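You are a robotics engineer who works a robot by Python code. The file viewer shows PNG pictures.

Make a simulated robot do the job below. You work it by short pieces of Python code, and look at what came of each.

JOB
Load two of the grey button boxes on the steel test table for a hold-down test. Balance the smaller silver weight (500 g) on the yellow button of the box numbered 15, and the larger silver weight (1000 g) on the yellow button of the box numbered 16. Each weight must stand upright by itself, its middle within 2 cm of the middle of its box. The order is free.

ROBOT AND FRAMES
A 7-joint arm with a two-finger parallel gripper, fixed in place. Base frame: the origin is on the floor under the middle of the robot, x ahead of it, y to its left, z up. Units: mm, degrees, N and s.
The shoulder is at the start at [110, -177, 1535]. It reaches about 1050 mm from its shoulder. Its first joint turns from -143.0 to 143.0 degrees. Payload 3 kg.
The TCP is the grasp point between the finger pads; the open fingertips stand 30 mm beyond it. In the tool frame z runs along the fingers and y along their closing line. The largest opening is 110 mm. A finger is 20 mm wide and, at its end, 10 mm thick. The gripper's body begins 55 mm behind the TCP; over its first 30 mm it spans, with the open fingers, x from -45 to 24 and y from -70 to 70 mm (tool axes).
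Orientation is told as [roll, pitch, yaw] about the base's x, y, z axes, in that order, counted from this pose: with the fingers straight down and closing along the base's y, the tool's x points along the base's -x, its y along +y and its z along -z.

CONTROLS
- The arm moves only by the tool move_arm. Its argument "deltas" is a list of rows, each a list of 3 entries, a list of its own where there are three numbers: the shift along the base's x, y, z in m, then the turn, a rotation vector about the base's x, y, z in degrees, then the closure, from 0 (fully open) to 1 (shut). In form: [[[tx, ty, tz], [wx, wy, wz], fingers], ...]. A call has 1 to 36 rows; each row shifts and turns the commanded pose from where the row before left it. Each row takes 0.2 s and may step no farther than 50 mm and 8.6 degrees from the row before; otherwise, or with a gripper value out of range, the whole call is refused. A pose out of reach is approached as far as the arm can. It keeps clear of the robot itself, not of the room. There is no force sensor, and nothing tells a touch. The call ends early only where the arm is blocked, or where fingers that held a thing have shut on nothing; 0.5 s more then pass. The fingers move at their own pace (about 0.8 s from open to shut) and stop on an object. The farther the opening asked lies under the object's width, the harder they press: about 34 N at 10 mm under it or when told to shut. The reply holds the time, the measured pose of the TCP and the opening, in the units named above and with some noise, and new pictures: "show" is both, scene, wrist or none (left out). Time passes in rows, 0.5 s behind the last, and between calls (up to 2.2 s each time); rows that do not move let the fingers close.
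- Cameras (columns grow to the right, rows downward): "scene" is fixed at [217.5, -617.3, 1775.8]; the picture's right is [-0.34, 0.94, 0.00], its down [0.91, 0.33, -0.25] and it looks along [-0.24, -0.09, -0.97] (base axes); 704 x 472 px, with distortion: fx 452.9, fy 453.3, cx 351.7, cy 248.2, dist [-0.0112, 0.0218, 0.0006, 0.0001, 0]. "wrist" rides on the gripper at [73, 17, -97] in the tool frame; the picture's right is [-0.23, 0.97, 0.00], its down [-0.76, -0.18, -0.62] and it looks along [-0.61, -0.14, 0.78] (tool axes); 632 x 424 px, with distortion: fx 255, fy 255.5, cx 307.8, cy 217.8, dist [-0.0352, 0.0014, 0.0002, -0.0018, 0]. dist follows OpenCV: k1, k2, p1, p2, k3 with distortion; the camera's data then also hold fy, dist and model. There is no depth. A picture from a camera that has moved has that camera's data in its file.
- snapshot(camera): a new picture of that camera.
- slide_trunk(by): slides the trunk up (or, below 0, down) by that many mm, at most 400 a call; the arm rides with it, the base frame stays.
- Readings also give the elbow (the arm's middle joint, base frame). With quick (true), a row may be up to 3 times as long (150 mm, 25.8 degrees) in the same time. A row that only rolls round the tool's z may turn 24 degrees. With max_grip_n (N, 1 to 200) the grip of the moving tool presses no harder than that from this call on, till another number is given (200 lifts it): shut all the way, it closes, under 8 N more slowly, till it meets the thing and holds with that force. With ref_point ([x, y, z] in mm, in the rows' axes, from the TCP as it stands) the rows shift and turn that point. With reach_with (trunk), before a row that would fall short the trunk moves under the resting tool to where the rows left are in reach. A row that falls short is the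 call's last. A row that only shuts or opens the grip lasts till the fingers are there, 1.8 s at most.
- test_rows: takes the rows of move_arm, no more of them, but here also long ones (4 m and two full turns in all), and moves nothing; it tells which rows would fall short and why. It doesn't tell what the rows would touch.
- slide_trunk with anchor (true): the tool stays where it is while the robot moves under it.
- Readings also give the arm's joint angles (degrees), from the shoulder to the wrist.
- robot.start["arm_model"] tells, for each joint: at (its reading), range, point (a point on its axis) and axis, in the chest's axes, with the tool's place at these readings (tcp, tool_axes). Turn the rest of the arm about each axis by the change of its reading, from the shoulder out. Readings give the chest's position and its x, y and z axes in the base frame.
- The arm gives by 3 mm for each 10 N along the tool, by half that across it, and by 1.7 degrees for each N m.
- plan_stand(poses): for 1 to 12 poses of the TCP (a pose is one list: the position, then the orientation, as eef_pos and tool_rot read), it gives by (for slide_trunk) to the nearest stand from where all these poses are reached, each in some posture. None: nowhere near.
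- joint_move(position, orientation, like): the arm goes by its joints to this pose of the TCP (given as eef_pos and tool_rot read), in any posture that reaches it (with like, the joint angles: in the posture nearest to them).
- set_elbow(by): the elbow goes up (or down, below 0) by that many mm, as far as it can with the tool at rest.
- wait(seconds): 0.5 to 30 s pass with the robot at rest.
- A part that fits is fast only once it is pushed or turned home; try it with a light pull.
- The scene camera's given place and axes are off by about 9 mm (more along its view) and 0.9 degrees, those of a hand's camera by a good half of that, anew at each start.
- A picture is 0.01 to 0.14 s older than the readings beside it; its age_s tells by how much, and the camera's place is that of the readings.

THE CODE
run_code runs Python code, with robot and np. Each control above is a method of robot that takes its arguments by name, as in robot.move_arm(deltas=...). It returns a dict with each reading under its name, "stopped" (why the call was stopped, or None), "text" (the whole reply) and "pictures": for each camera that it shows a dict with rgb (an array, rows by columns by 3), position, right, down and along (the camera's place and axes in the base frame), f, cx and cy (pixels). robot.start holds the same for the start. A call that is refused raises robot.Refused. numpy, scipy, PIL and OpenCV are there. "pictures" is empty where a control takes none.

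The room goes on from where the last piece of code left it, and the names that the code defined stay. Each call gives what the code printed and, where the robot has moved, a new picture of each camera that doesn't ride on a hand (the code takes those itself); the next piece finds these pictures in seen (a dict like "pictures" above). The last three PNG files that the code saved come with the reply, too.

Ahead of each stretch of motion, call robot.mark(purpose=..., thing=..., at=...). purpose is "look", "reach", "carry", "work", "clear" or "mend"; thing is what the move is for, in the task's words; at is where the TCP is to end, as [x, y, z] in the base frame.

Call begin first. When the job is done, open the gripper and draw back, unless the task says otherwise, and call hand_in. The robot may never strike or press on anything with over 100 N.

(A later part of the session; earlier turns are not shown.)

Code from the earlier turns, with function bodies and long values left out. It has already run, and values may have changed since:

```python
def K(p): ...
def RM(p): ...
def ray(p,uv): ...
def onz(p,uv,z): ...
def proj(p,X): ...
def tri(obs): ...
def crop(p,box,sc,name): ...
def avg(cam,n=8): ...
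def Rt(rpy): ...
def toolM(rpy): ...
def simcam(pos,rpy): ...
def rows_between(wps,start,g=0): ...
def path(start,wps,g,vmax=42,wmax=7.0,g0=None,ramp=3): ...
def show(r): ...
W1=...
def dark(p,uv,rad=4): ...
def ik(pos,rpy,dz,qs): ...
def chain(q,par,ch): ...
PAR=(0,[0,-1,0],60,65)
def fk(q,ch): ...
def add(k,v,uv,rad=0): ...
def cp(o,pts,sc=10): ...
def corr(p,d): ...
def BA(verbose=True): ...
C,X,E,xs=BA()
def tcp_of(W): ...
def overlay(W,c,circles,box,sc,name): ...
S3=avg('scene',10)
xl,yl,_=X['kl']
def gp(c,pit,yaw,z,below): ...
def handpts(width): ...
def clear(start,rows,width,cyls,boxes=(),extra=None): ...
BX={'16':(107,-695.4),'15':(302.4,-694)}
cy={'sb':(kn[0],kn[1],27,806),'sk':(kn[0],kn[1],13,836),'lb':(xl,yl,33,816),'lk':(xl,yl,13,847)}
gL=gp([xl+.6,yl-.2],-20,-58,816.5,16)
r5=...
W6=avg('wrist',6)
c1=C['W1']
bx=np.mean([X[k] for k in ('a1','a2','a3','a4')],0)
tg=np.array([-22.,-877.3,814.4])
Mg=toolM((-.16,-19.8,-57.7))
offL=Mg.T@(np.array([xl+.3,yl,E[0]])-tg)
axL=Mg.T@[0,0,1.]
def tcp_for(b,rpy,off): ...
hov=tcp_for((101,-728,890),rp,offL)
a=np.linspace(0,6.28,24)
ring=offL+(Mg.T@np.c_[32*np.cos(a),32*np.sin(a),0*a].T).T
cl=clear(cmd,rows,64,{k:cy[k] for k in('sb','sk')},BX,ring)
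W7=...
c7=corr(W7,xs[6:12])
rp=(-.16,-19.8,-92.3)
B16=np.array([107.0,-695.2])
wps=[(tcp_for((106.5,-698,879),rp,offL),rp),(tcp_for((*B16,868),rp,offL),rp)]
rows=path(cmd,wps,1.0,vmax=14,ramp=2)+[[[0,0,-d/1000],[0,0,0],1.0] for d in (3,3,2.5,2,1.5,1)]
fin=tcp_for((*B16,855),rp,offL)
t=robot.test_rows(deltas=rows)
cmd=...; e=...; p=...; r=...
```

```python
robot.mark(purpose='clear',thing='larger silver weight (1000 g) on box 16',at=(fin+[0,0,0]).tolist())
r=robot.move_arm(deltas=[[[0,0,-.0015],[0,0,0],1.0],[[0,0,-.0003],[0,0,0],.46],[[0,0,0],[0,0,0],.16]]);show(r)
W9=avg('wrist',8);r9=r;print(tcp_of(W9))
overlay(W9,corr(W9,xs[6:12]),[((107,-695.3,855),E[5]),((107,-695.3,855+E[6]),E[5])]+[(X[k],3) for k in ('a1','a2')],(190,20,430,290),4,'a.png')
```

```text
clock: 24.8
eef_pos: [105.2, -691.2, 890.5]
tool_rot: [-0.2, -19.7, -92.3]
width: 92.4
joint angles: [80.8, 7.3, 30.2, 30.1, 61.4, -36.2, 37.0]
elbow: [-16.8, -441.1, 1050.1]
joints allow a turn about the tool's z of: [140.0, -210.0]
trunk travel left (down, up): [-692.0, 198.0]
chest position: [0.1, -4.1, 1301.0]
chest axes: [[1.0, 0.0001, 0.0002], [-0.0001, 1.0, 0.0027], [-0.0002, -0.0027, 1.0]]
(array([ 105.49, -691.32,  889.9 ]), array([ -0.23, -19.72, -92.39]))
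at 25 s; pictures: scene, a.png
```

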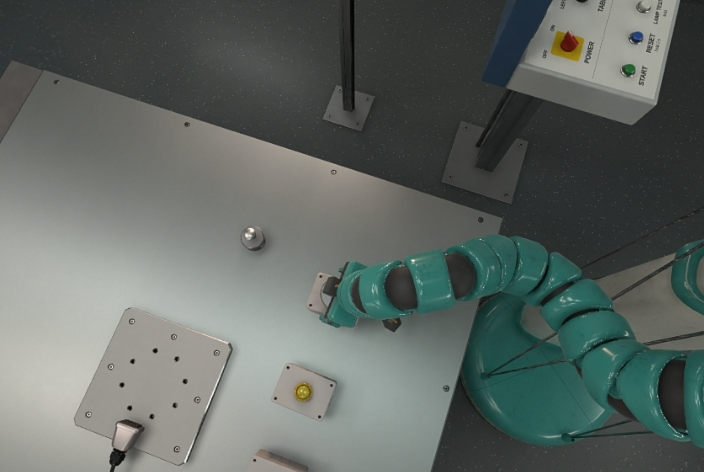

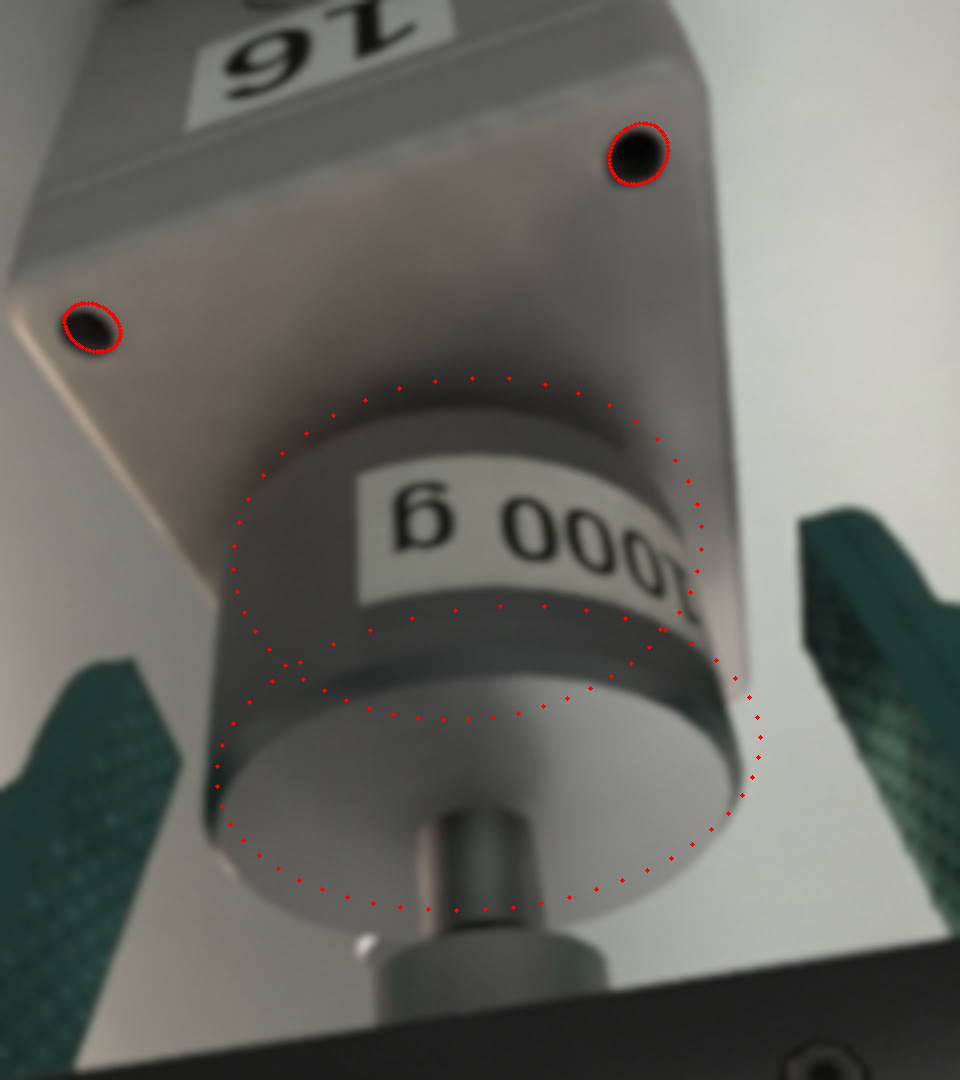

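```python
S9=avg('scene',4);print(np.abs(S9['rgb'][222:250,238:262].astype(int)-S3['rgb'][222:250,238:262]).mean())
p,e=tcp_of(W9);cmd=(p,e)
kn=np.array([37.5,-923.5,826])
cy={'sb':(kn[0],kn[1],27,806),'sk':(kn[0],kn[1],13,836),'lb':(105.7,-696,33,896),'lk':(105.7,-696,13,928)}
for pit in (-20,-22,-24):
    rp=(0,pit,-96);gS=gp(kn,pit,-96,814,20);pre=gp(gS,pit,-96,870,45)
    wps=[((104.5,-712,945),(0,-20,-92.5)),((92,-795,958),(0,pit,-94)),(pre,rp)]
    rows=path(cmd,wps,0.16,vmax=30);t=robot.test_rows(deltas=rows+path(wps[-1],[(gS,rp)],.27));cl=clear(cmd,rows,92,cy,BX);print(pit,gS,pre,len(rows),t['text'],cl,ik(gS,rp,-150,np.array(r5['joint angles'])))
```

```text
1.6879960317460319
-20 [  38.26 -916.26  814.  ] [  39.97 -899.97  870.  ] 12 every row is in reach {'sb': 40.5, 'sk': 34.4, 'lb': 12.5, 'lk': 20.3, '16': 13.8, '15': 97.2} (array([ 96.,  26.,   0.,  -0.,  -0., -19.,   0.]), np.float64(0.3))
-22 [  38.34 -915.46  814.  ] [  40.25 -897.38  870.  ] 12 every row is in reach {'sb': 41.0, 'sk': 34.8, 'lb': 12.5, 'lk': 20.3, '16': 13.8, '15': 97.2} (array([ 82.,  24.,   9.,   2.,   7., -20.,  -5.]), np.float64(0.0))
-24 [  38.43 -914.64  814.  ] [  40.53 -894.72  870.  ] 12 every row is in reach {'sb': 41.5, 'sk': 35.3, 'lb': 12.5, 'lk': 20.3, '16': 13.8, '15': 97.2} (array([ 77.,  23.,  12.,   3.,  11., -20.,  -6.]), np.float64(0.0))
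at 25 s; pictures: scene
```

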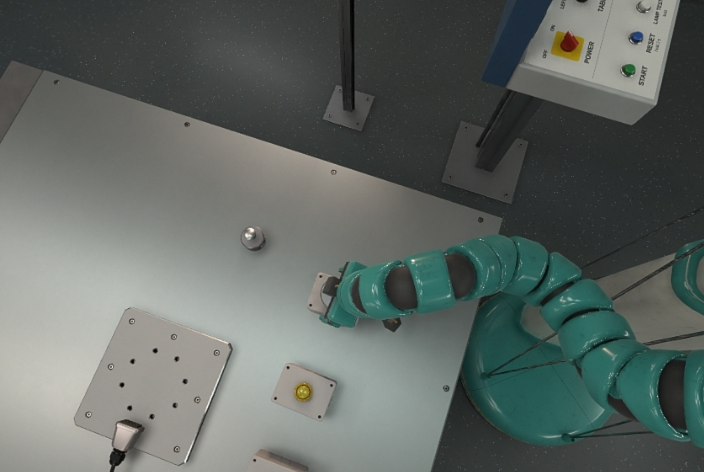

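```python
pit=-23;rp=(0,pit,-96);gS=gp(kn,pit,-96,814,20);pre=gp(gS,pit,-96,870,45)
wps=[((104.5,-712,945),(0,-20.5,-92.5)),((92,-795,958),(0,pit,-94)),(pre,rp)]
rows=path(cmd,wps,0.16,vmax=28,ramp=4)
for k in range(len(rows)-4,len(rows)):rows[k][2]=.25
t=robot.test_rows(deltas=rows);print(t['text'])
if t['text'].startswith('every'):
    robot.mark(purpose='reach',thing='smaller silver weight (500 g)',at=pre.tolist())
    r=robot.move_arm(deltas=rows);show(r);cmd=wps[-1]
    W10=avg('wrist',8);r10=r;print(tcp_of(W10))
    overlay(W10,corr(W10,xs[6:12]),[((kn[0],kn[1],E[0]+E[4]),E[3]),((kn[0],kn[1],E[0]),E[3])],(200,70,420,270),5,'a.png')
```

```text
every row is in reach
clock: 28.1
eef_pos: [39.4, -896.4, 870.0]
tool_rot: [0.4, -22.6, -95.8]
width: 82.7
joint angles: [62.2, 20.8, 23.1, 7.4, 22.5, -25.5, -6.0]
elbow: [91.9, -587.8, 1094.4]
joints allow a turn about the tool's z of: [180.0, -170.0]
trunk travel left (down, up): [-692.0, 198.0]
chest position: [0.6, -5.1, 1299.5]
chest axes: [[1.0, 0.0001, -0.0001], [-0.0001, 1.0, 0.0036], [0.0001, -0.0036, 1.0]]
(array([  41.03, -895.6 ,  869.33]), array([  0.31, -22.6 , -96.02]))
at 28 s; pictures: scene, a.png
```

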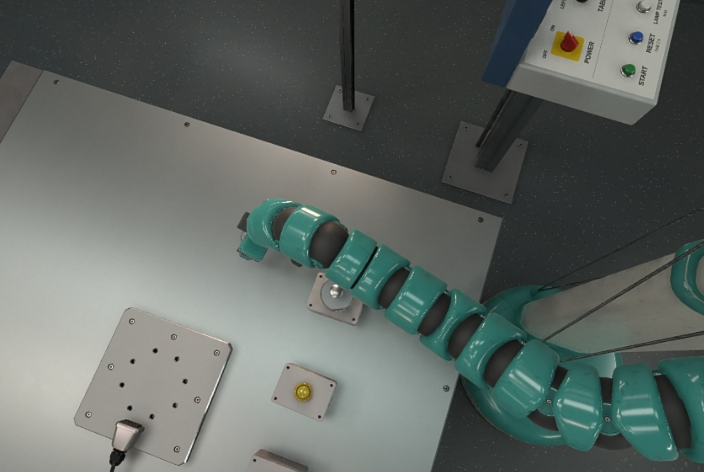

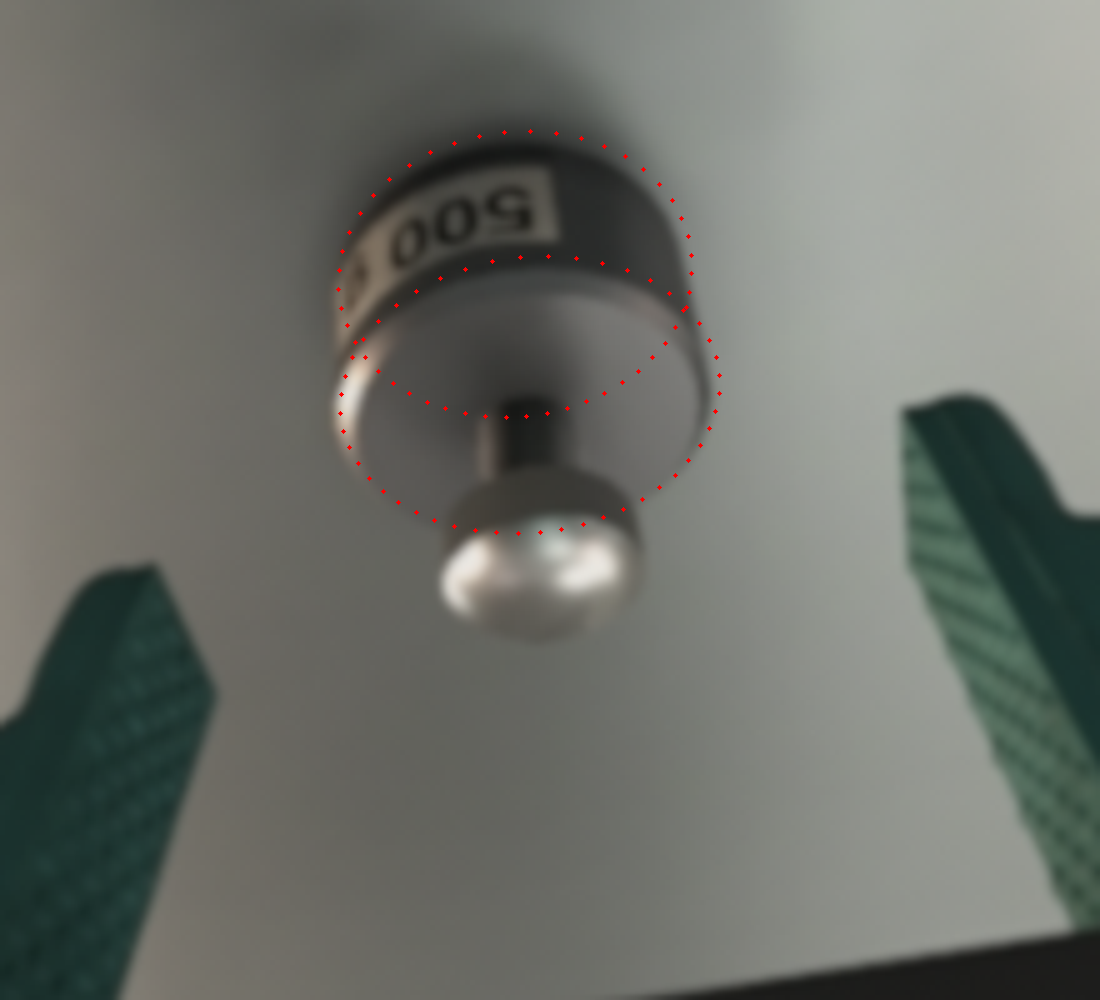

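```python
p,e=tcp_of(W10);cmd=(p,e);kn=np.array([36.6,-924.2,826]);gS=gp(kn,-23,-96,814,20)
wps=[(gS,rp)];rows=path(cmd,wps,0.25,vmax=20);t=robot.test_rows(deltas=rows);print(gS,t['text'],clear(cmd,rows,82,cy,BX))
if t['text'].startswith('every'):
    robot.mark(purpose='reach',thing='smaller silver weight (500 g)',at=gS.tolist())
    r=robot.move_arm(deltas=rows);show(r);cmd=wps[-1]
    W11=avg('wrist',8);r11=r;print(tcp_of(W11))
    overlay(W11,corr(W11,xs[6:12]),[((kn[0],kn[1],E[0]+E[4]),E[3]),((kn[0],kn[1],E[0]),E[3])],(200,90,420,290),5,'a.png')
```

```text
[  37.49 -915.76  814.  ] every row is in reach {'sb': 13.2, 'sk': 27.2, 'lb': 54.7, 'lk': 63.5, '16': 47.3, '15': 181.3}
clock: 30.2
eef_pos: [36.8, -913.8, 817.7]
tool_rot: [0.0, -23.2, -95.7]
width: 82.7
joint angles: [71.8, 24.3, 15.7, 1.1, 12.5, -18.9, -9.2]
elbow: [94.4, -617.5, 1103.6]
joints allow a turn about the tool's z of: [180.0, -180.0]
trunk travel left (down, up): [-692.0, 198.0]
chest position: [0.5, -5.1, 1299.5]
chest axes: [[1.0, -0.0001, -0.0001], [0.0001, 1.0, 0.0036], [0.0001, -0.0036, 1.0]]
(array([  36.34, -914.44,  816.54]), array([ -0.18, -23.3 , -95.74]))
at 30 s; pictures: scene, a.png
```

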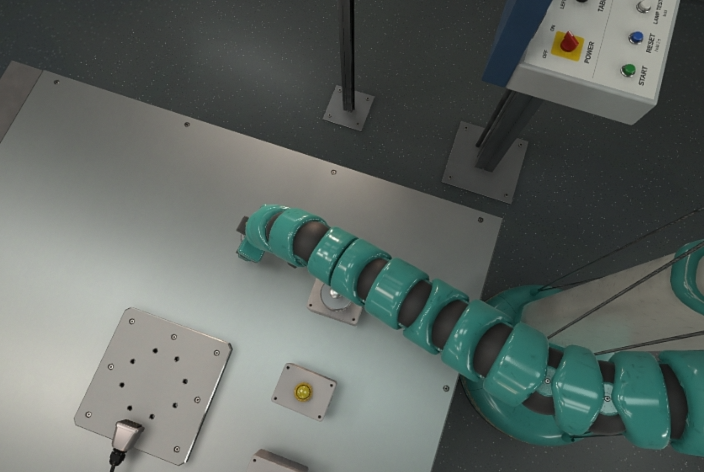

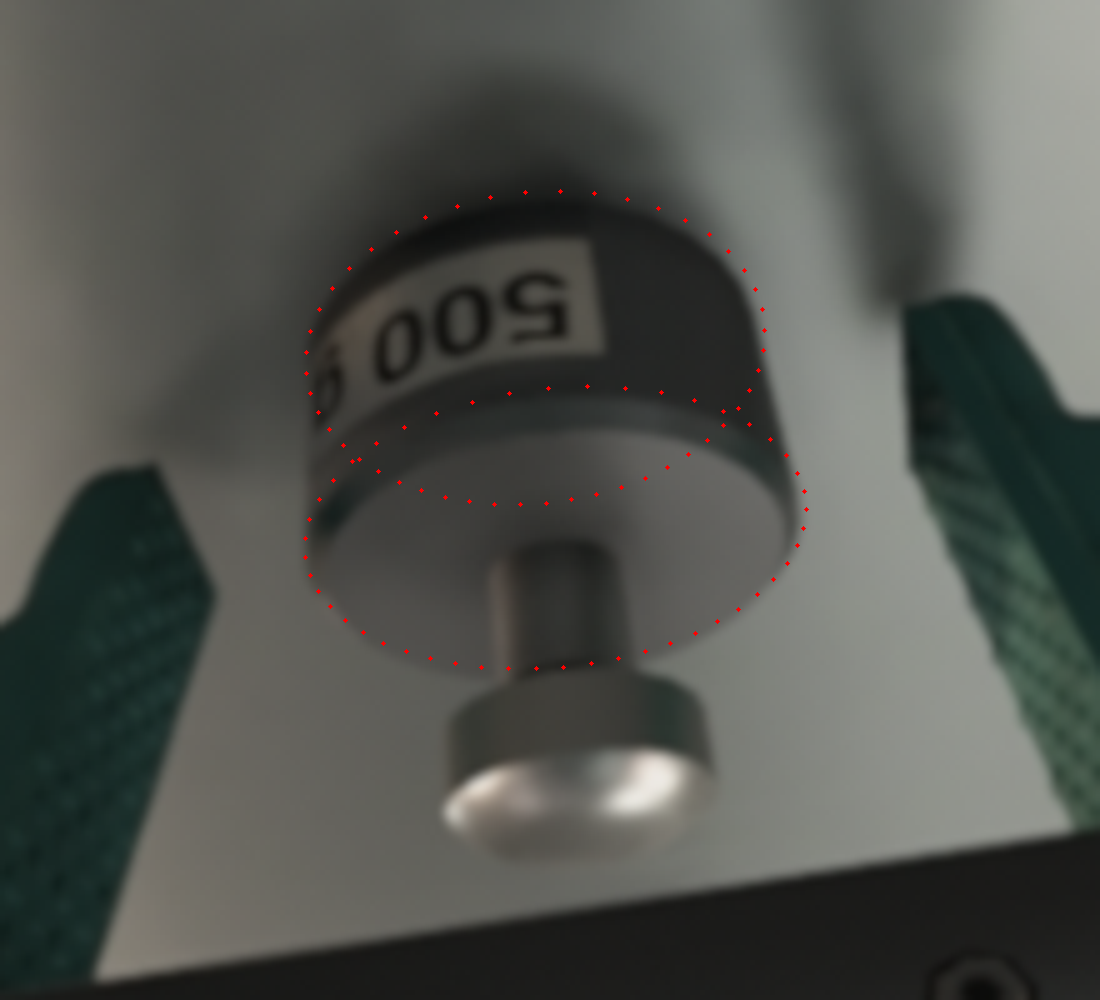

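```python
r=robot.move_arm(deltas=[[[0,-.0007,-.002],[0,0,0],.4],[[0,0,0],[0,0,0],1.0]]);show(r)
W12=avg('wrist',8);r12=r;print(tcp_of(W12))
overlay(W12,corr(W12,xs[6:12]),[((kn[0],kn[1],E[0]+E[4]),E[3]),((kn[0],kn[1],E[0]),E[3])],(200,90,420,290),5,'a.png')
```

```text
clock: 31.4
eef_pos: [38.0, -915.1, 814.8]
tool_rot: [-0.1, -23.1, -95.6]
width: 51.4
joint angles: [73.8, 24.6, 14.3, 0.6, 11.3, -18.5, -8.8]
elbow: [92.3, -620.1, 1099.0]
joints allow a turn about the tool's z of: [180.0, -180.0]
trunk travel left (down, up): [-692.0, 198.0]
chest position: [0.6, -4.9, 1299.5]
chest axes: [[1.0, 0.0001, -0.0002], [-0.0001, 1.0, 0.0034], [0.0002, -0.0034, 1.0]]
(array([  37.92, -916.42,  814.21]), array([ -0.  , -23.15, -95.76]))
at 31 s; pictures: scene, a.png
```

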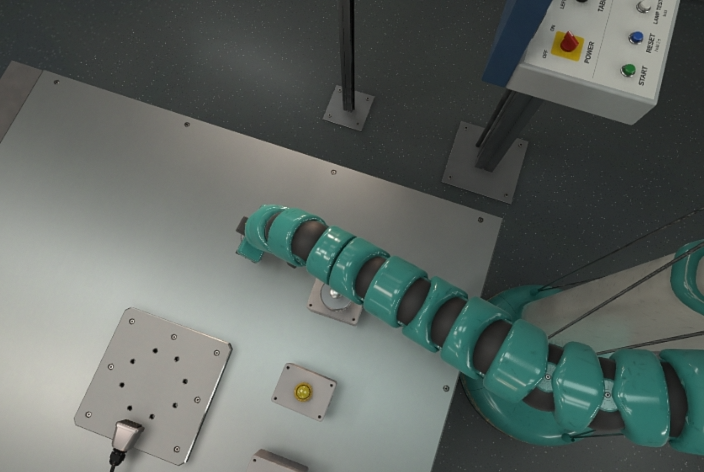

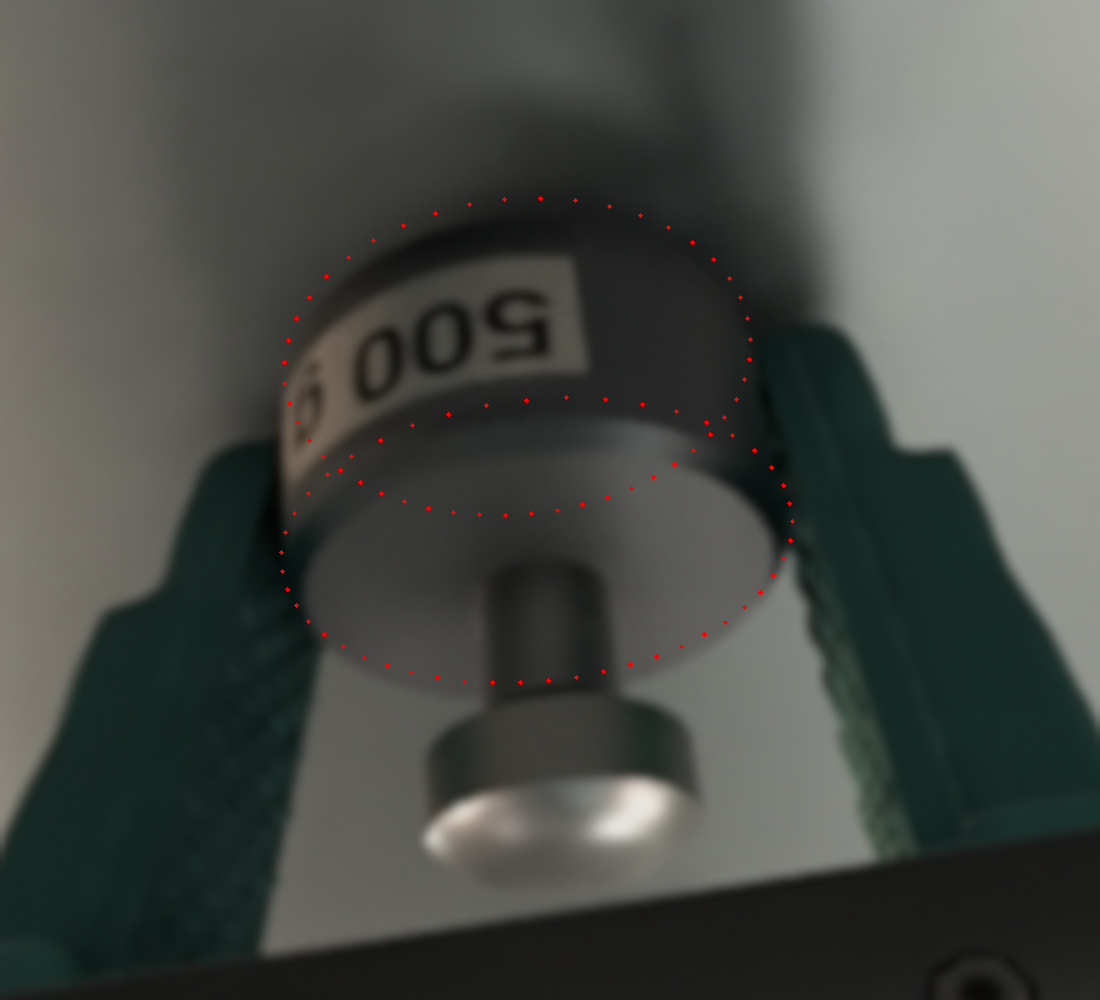

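```python
tg,eg=tcp_of(W12);Mg=toolM(eg);offS=Mg.T@(np.array([36.4,-925.7,E[0]])-tg);axS=Mg.T@[0,0,1.];print(offS)
cmd=(tg,eg);rp=(eg[0],eg[1],-92);hov=tcp_for((294,-725,890),rp,offS)
wps=[(tg+[8,10,42],eg),((185,-850,925),(eg[0],eg[1],-94)),(hov,rp)]
rows=path(cmd,wps,1.0,vmax=32,ramp=4)
a=np.linspace(0,6.28,24);ring=offS+(Mg.T@np.c_[26*np.cos(a),26*np.sin(a),0*a].T).T
fin=tcp_for((302.2,-693.8,855),rp,offS)
t=robot.test_rows(deltas=rows+rows_between([(fin+[0,0,20],rp),(fin,rp)],wps[-1],1.0));cl=clear(cmd,rows,52,{k:cy[k] for k in('lb','lk')},BX,ring);print(hov,len(rows),t['text'],cl)
q=np.array(r12['joint angles']);dl=[]
for P,e in wps+[(fin,rp)]:
    q,_=ik(np.array(P),e,-150,q);pp=chain(q,PAR,np.array([0,-4,1300.]))[2][:-1];dl.append(np.linalg.norm(pp-[106,-696,925],axis=1).min().round())
print('links to knob',dl)
if t['text'].startswith('every') and min(cl.values())>20 and min(dl)>100:
    robot.mark(purpose='carry',thing='smaller silver weight (500 g) to the yellow button of box 15',at=hov.tolist())
    r=robot.move_arm(deltas=rows);show(r);cmd=wps[-1]
    W13=avg('wrist',8);r13=r;print(tcp_of(W13))
    p,e=tcp_of(W13);b=p+toolM(e)@offS;print(b,toolM(e)@axS*57.3)
    overlay(W13,corr(W13,xs[6:12]),[(b,E[3]),(b+[0,0,E[4]],E[3]),((302.2,-693.8,849),18),((302.2,-693.8,860),11)],(190,20,430,290),4,'a.png')
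```

```text
[ 5.52 -0.58 36.79]
[ 294.91 -715.64  926.  ] 16 every row is in reach {'lb': 54.8, 'lk': 57.7, '16': 48.3, '15': 41.9}
links to knob [np.float64(174.0), np.float64(174.0), np.float64(231.0), np.float64(238.0)]
clock: 35.5
eef_pos: [296.2, -715.8, 925.2]
tool_rot: [-0.5, -22.8, -91.9]
width: 51.4
joint angles: [50.6, 10.0, 29.8, 27.1, 48.5, -38.3, 49.6]
elbow: [139.6, -496.8, 1064.8]
joints allow a turn about the tool's z of: [120.0, -220.0]
trunk travel left (down, up): [-692.0, 198.0]
chest position: [1.0, -4.4, 1298.2]
chest axes: [[1.0, 0.0, -0.0007], [0.0, 1.0, 0.0033], [0.0007, -0.0033, 1.0]]
(array([ 297.38, -715.3 ,  924.99]), array([ -0.55, -23.06, -91.74]))
[ 296.17 -724.6   888.99] [ 0.5  -0.11 57.3 ]
at 36 s; pictures: scene, a.png
```

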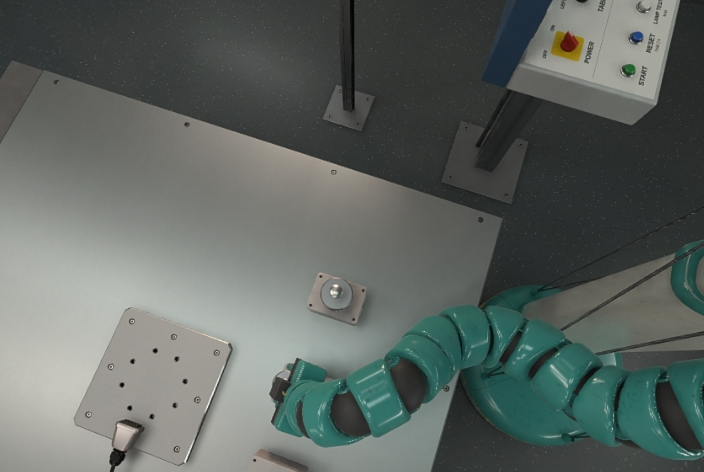

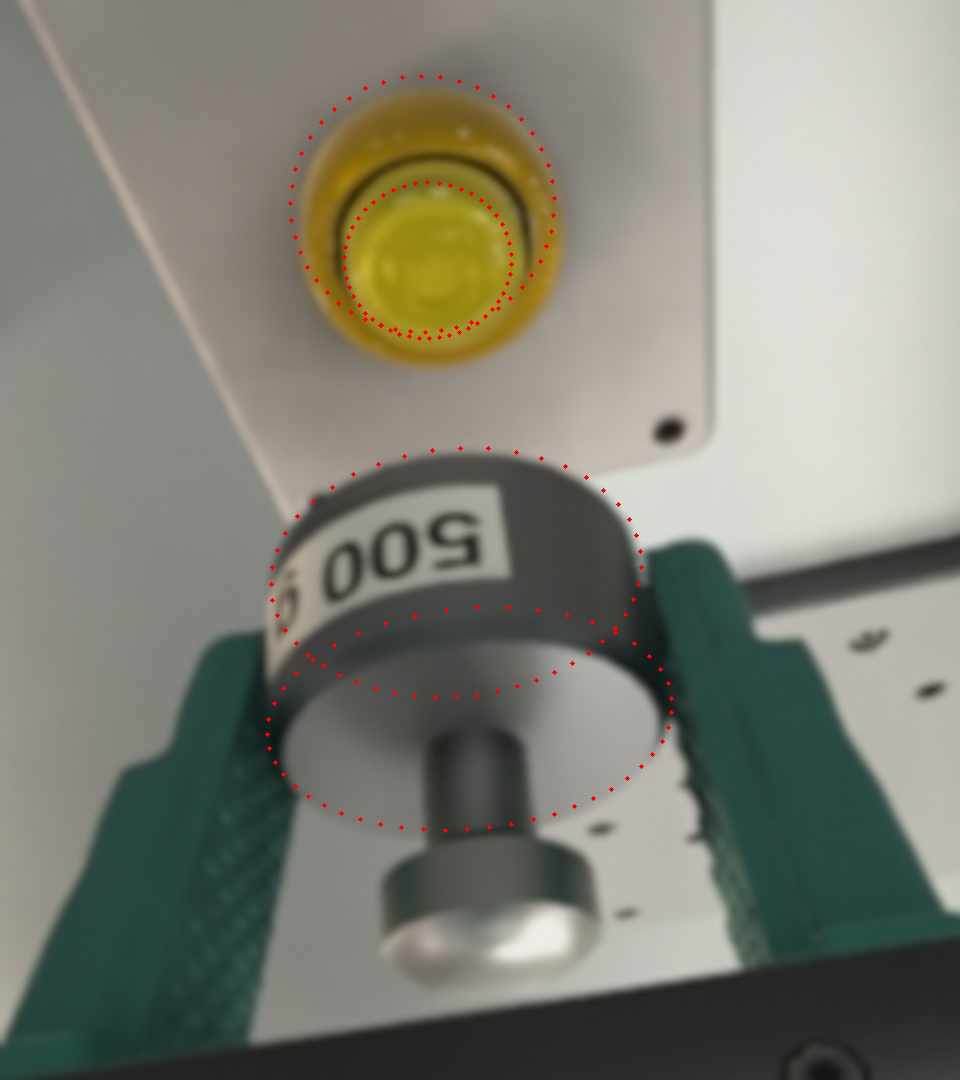

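```python
c13=corr(W13,xs[6:12]);print(onz(c13,cp((190,20),[(435,268)],4)[0],859))
p,e=tcp_of(W13);cmd=(p,e);rp=(-.2,-23.1,-91.9);B15=np.array([303.0,-694.8])
wps=[(tcp_for((302.3,-697.5,878),rp,offS),rp),(tcp_for((*B15,868),rp,offS),rp)]
rows=path(cmd,wps,1.0,vmax=14,ramp=2)+[[[0,0,-d/1000],[0,0,0],1.0] for d in (3,3,2.3,1.8,1.4,1)]
fin=tcp_for((*B15,855.5),rp,offS)
t=robot.test_rows(deltas=rows);print(len(rows),t['text'])
if t['text'].startswith('every'):
    robot.mark(purpose='carry',thing='smaller silver weight (500 g) onto the yellow button of box 15',at=fin.tolist())
    r=robot.move_arm(deltas=rows);show(r);cmd=(fin,rp)
    W14=avg('wrist',8);r14=r;print(tcp_of(W14),fin)
    p,e=tcp_of(W14);b=p+toolM(e)@offS;print(b,toolM(e)@axS*57.3)
    overlay(W14,corr(W14,xs[6:12]),[(b,E[3]),(b+[0,0,E[4]],E[3])]+[(X[k],3) for k in ('b1','b2','b4')],(0,0,632,424),2,'a.png')
```

```text
[ 302.82 -694.96  859.  ]
10 every row is in reach
clock: 37.8
eef_pos: [301.0, -684.9, 893.3]
tool_rot: [0.0, -23.2, -92.0]
width: 51.4
joint angles: [51.3, 7.8, 30.0, 28.6, 49.5, -37.2, 55.3]
elbow: [127.2, -476.7, 1046.1]
joints allow a turn about the tool's z of: [120.0, -230.0]
trunk travel left (down, up): [-692.0, 198.0]
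chest position: [1.5, -3.2, 1300.3]
chest axes: [[1.0, 0.0001, -0.0005], [-0.0001, 1.0, 0.0025], [0.0005, -0.0025, 1.0]]
(array([ 301.84, -685.86,  892.72]), array([  0.14, -23.29, -92.02])) [ 304.02 -685.47  891.5 ]
[ 301.02 -695.31  856.75] [-0.13  0.14 57.3 ]
at 38 s; pictures: scene, a.png
```

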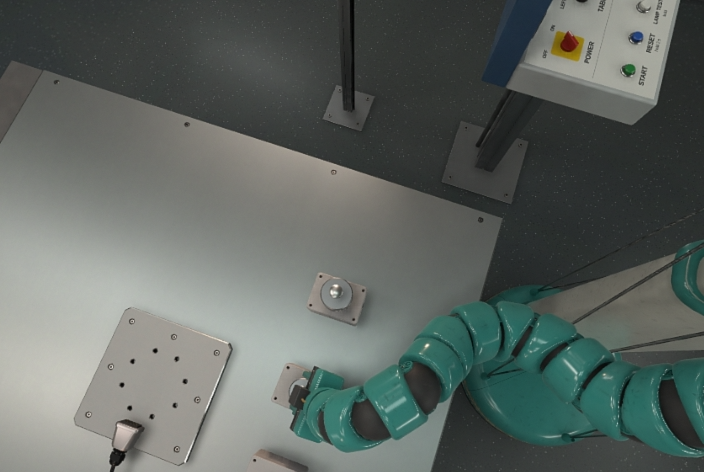

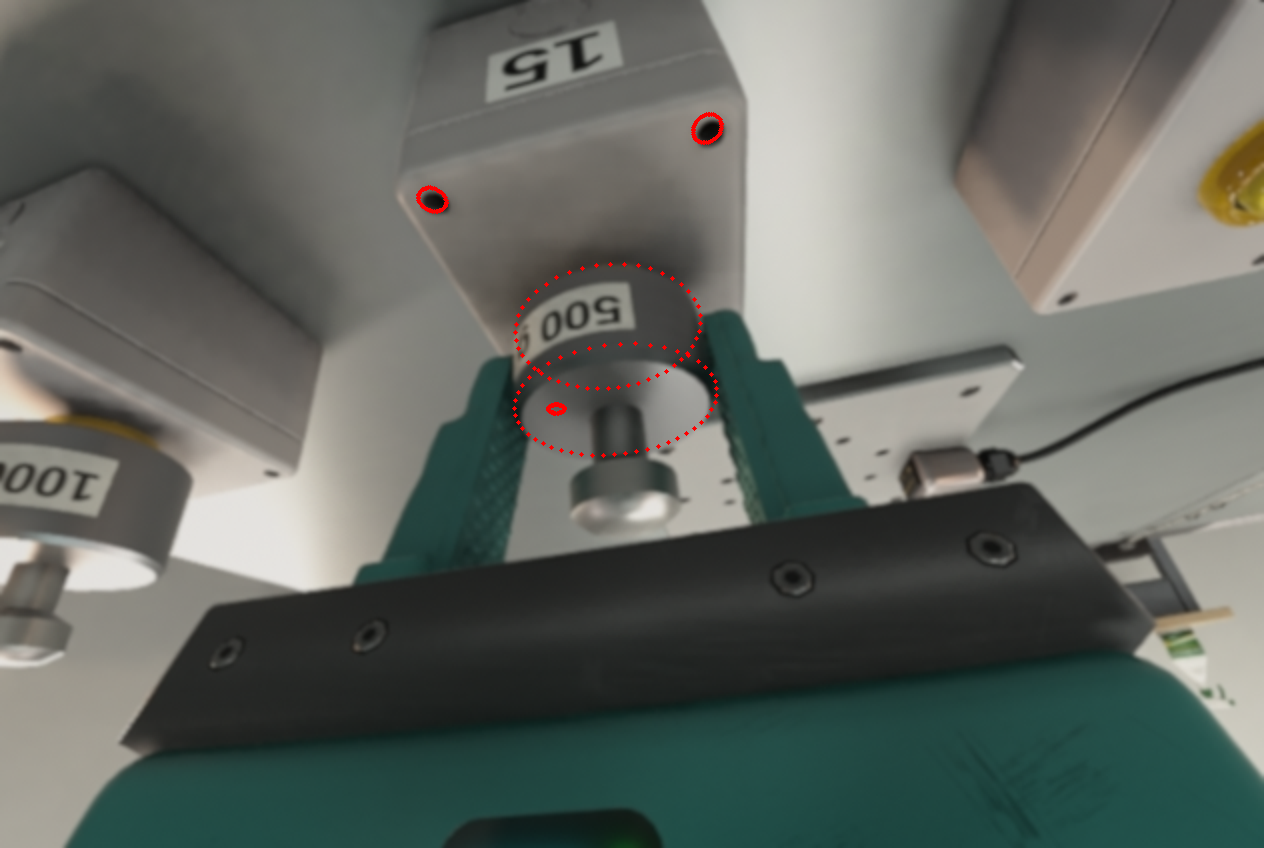

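```python
robot.mark(purpose='clear',thing='smaller silver weight (500 g) on box 15',at=fin.tolist())
r=robot.move_arm(deltas=[[[0,0,-.0004],[0,0,0],.56],[[0,0,0],[0,0,0],.12]]);show(r)
W15=avg('wrist',8);r15=r;p,e=tcp_of(W15);print(p,e);cmd=(p,e)
overlay(W15,corr(W15,xs[6:12]),[((302.4,-694.3,857),E[3]),((302.4,-694.3,857+E[4]),E[3])]+[(X[k],3) for k in ('b1','b2')],(190,20,430,290),4,'a.png')
cy={'sb':(301,-695.3,27,885),'sk':(301,-695.3,13,916),'lb':(105.7,-696,33,896),'lk':(105.7,-696,13,928)}
for end in [((320,-620,960),(0,-35,-90)),((340,-630,970),(0,-35,-90)),((320,-650,975),(0,-35,-90)),((310,-670,990),(0,-33,-90)),((380,-650,980),(-8,-30,-90))]:
    wps=[((303,-678,935),(0,-26,-92)),end];rows=path(cmd,wps,.12,vmax=25)
    print(end,robot.test_rows(deltas=rows)['text'][:150],clear(cmd,rows,96,cy,BX))
```

```text
clock: 39.0
eef_pos: [300.6, -685.7, 891.6]
tool_rot: [-0.1, -23.1, -92.0]
width: 96.4
joint angles: [50.8, 7.7, 30.1, 28.4, 49.1, -37.1, 55.2]
elbow: [127.6, -474.5, 1043.8]
joints allow a turn about the tool's z of: [120.0, -230.0]
trunk travel left (down, up): [-692.0, 198.0]
chest position: [1.4, -3.5, 1300.2]
chest axes: [[1.0, 0.0, -0.0005], [0.0, 1.0, 0.0028], [0.0005, -0.0028, 1.0]]
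[ 300.93 -686.23  890.14] [ -0.08 -23.21 -92.04]
((320, -620, 960), (0, -35, -90)) every row is in reach {'sb': 20.6, 'sk': 31.7, 'lb': 95.8, 'lk': 111.9, '16': 92.7, '15': 14.2}
((340, -630, 970), (0, -35, -90)) every row is in reach {'sb': 20.6, 'sk': 29.4, 'lb': 95.8, 'lk': 111.9, '16': 92.7, '15': 14.3}
((320, -650, 975), (0, -35, -90)) every row is in reach {'sb': 20.6, 'sk': 31.8, 'lb': 95.8, 'lk': 111.9, '16': 92.8, '15': 14.4}
((310, -670, 990), (0, -33, -90)) every row is in reach {'sb': 20.6, 'sk': 32.1, 'lb': 95.8, 'lk': 111.8, '16': 92.6, '15': 13.9}
((380, -650, 980), (-8, -30, -90)) would fall short: row 6, 7, 8 (row 6: joint 3, 6 at its end (1 is at the shoulder); short by 25.0 mm and 3.0 degrees; another posture of the arm reach {'sb': 20.6, 'sk': 25.2, 'lb': 95.8, 'lk': 111.9, '16': 92.7, '15': 14.3}
at 39 s; pictures: scene, a.png
```

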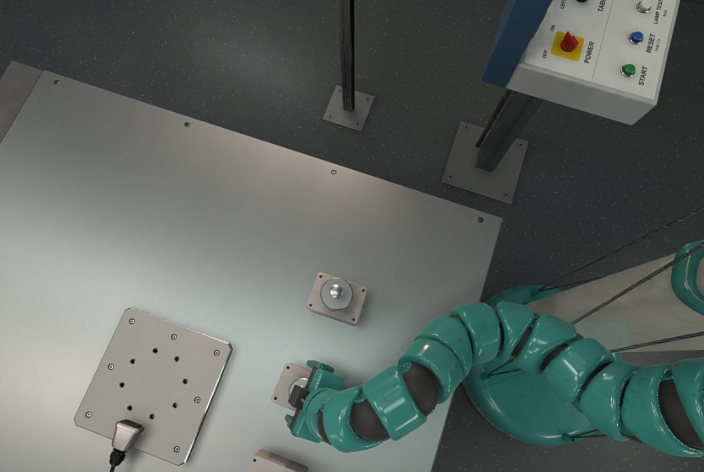

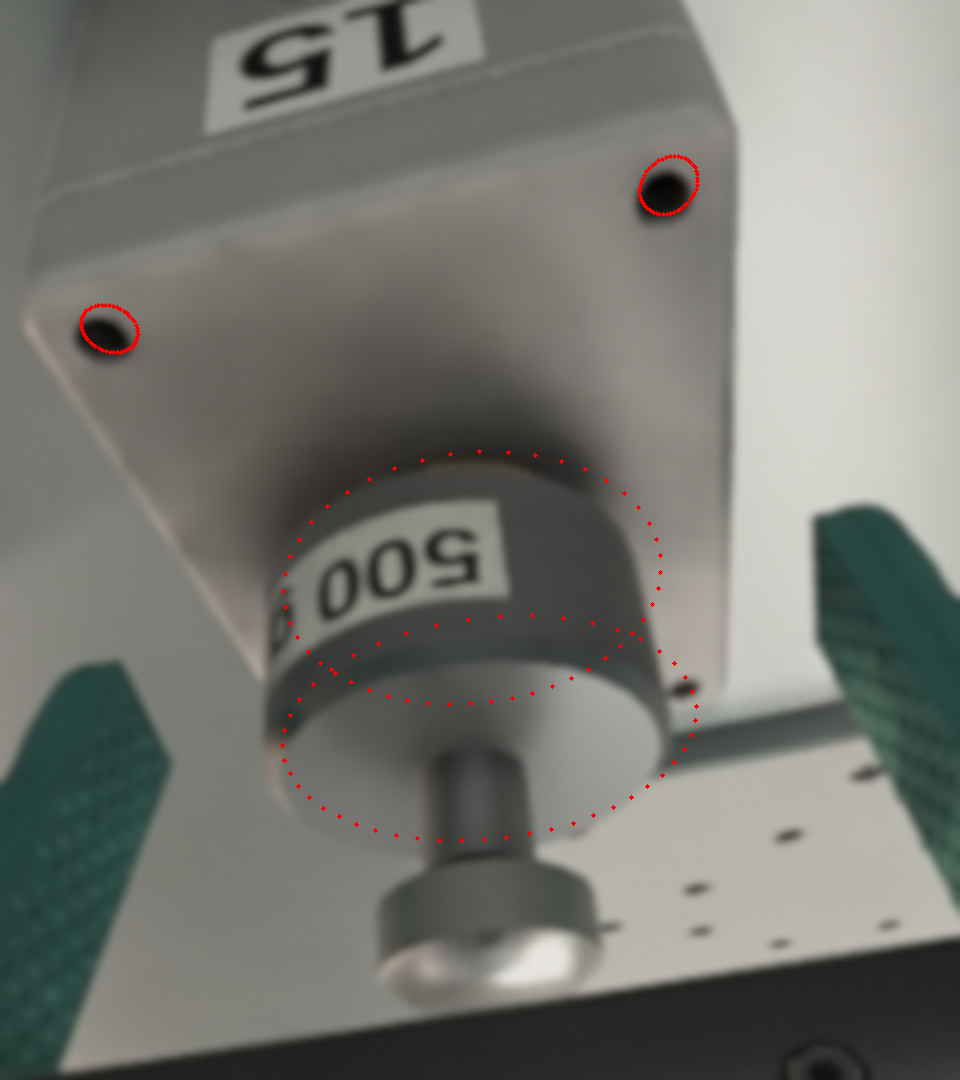

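```python
for end in [((320,-605,975),(0,-40,-90)),((320,-615,968),(0,-38,-90)),((320,-620,960),(0,-35,-90))]:
    wps=[((303,-675,935),(0,-27,-92)),end];rows=path(cmd,wps,0.0,vmax=25)
    t=robot.test_rows(deltas=rows)['text'];print(end,t[:100])
    if t.startswith('every'):
        robot.mark(purpose='clear',thing='hand away from the loaded boxes',at=list(end[0]))
        r=robot.move_arm(deltas=rows);show(r);break
W16=avg('wrist',6);S16=avg('scene',8)
crop(W16,(0,0,632,424),2,'w.png')
overlay(S16,C['S0'],[((107.1,-695.4,857+E[6]),E[5]),((302.4,-694.1,857+E[4]),E[3])]+[(X[k],3) for k in ('a1','a2','a3','a4','b1','b2','b4','c4')],(240,260,390,472),6,'a.png')
```

```text
((320, -605, 975), (0, -40, -90)) would fall short: row 7, 8 (row 7: joint 3, 4, 6 at its end (1 is at the shoulder); short by 15.0 mm
((320, -615, 968), (0, -38, -90)) would fall short: row 7 (row 7: joint 3, 4, 6 at its end (1 is at the shoulder); short by 7.0 mm and
((320, -620, 960), (0, -35, -90)) every row is in reach
clock: 40.9
eef_pos: [320.0, -620.0, 959.0]
tool_rot: [0.2, -34.7, -90.1]
width: 109.6
joint angles: [60.0, 8.2, 33.2, 36.9, 60.1, -39.6, 74.6]
elbow: [109.6, -458.2, 1087.5]
joints allow a turn about the tool's z of: [90.0, -250.0]
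trunk travel left (down, up): [-692.0, 198.0]
chest position: [0.3, -3.7, 1300.3]
chest axes: [[1.0, 0.0, -0.0005], [0.0, 1.0, 0.0026], [0.0005, -0.0026, 1.0]]
at 41 s; pictures: scene, w.png, a.png
```

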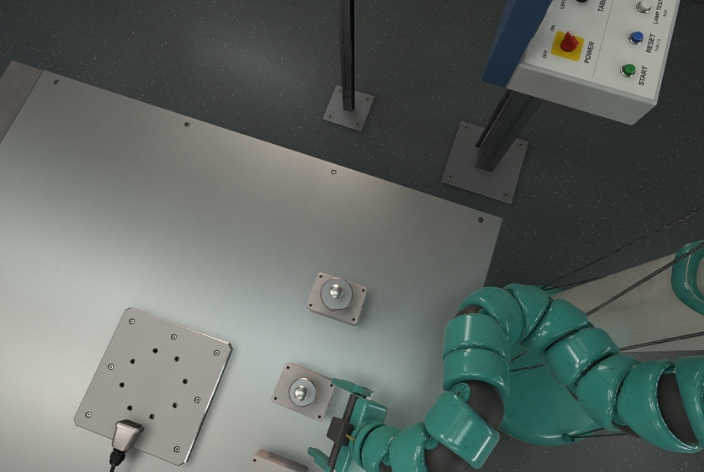

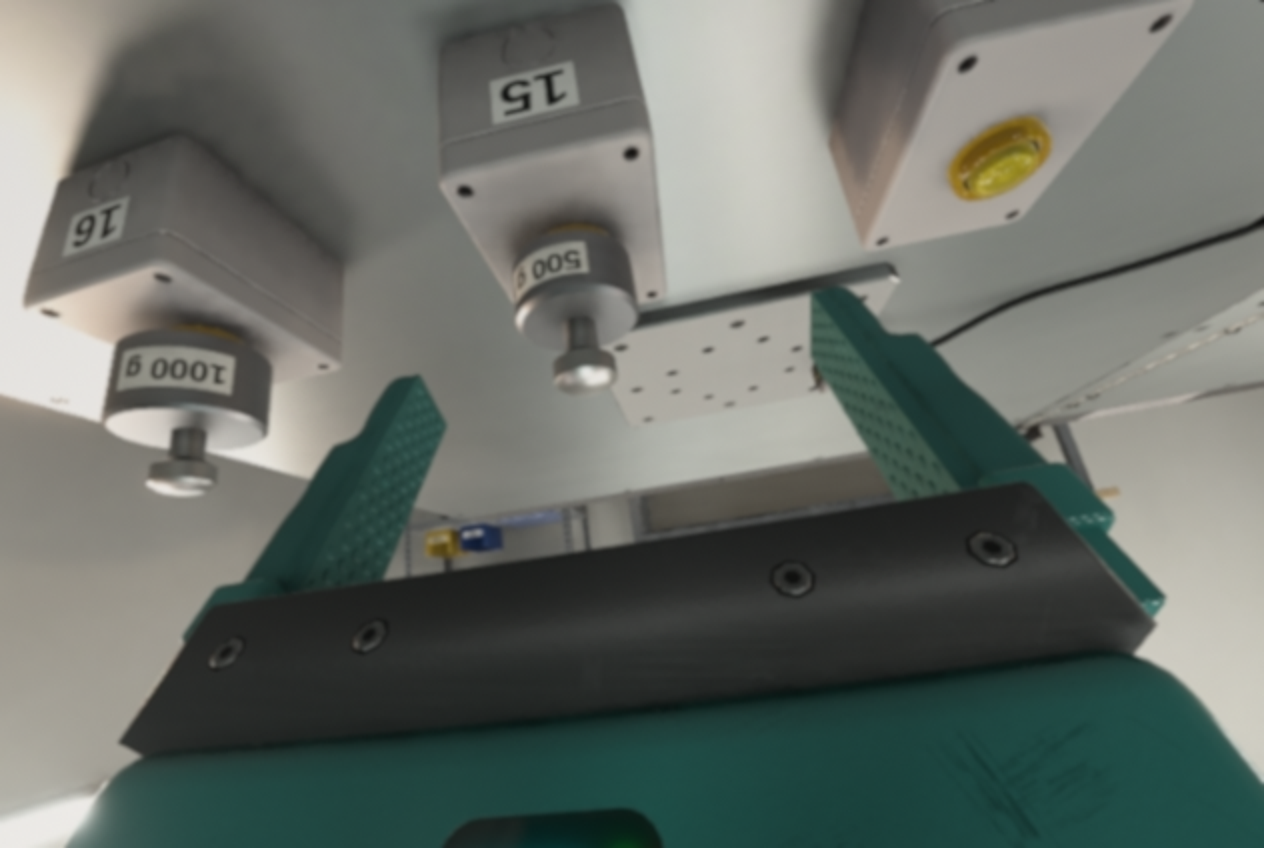

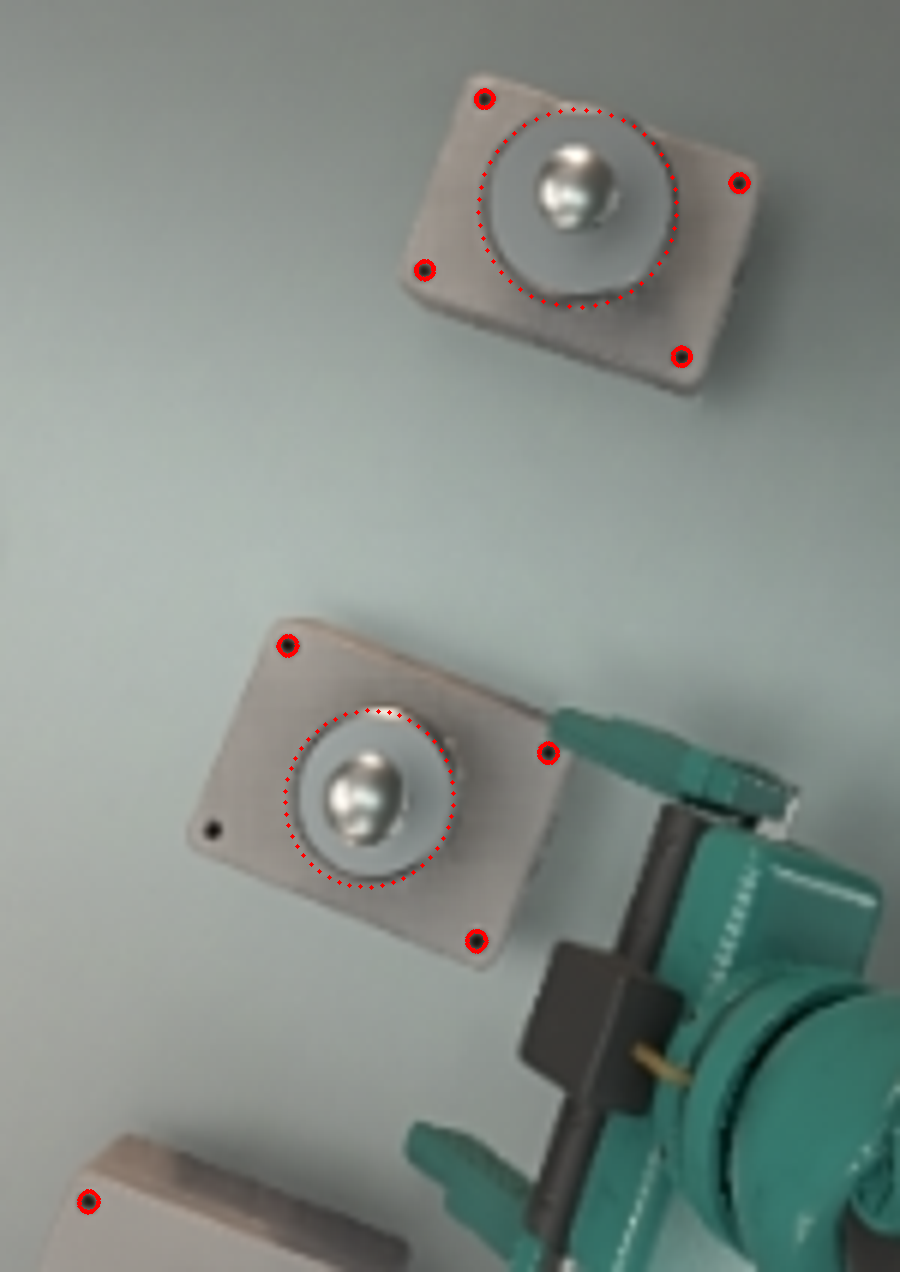

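Request:
hand_in()

```text
Handed in.
```

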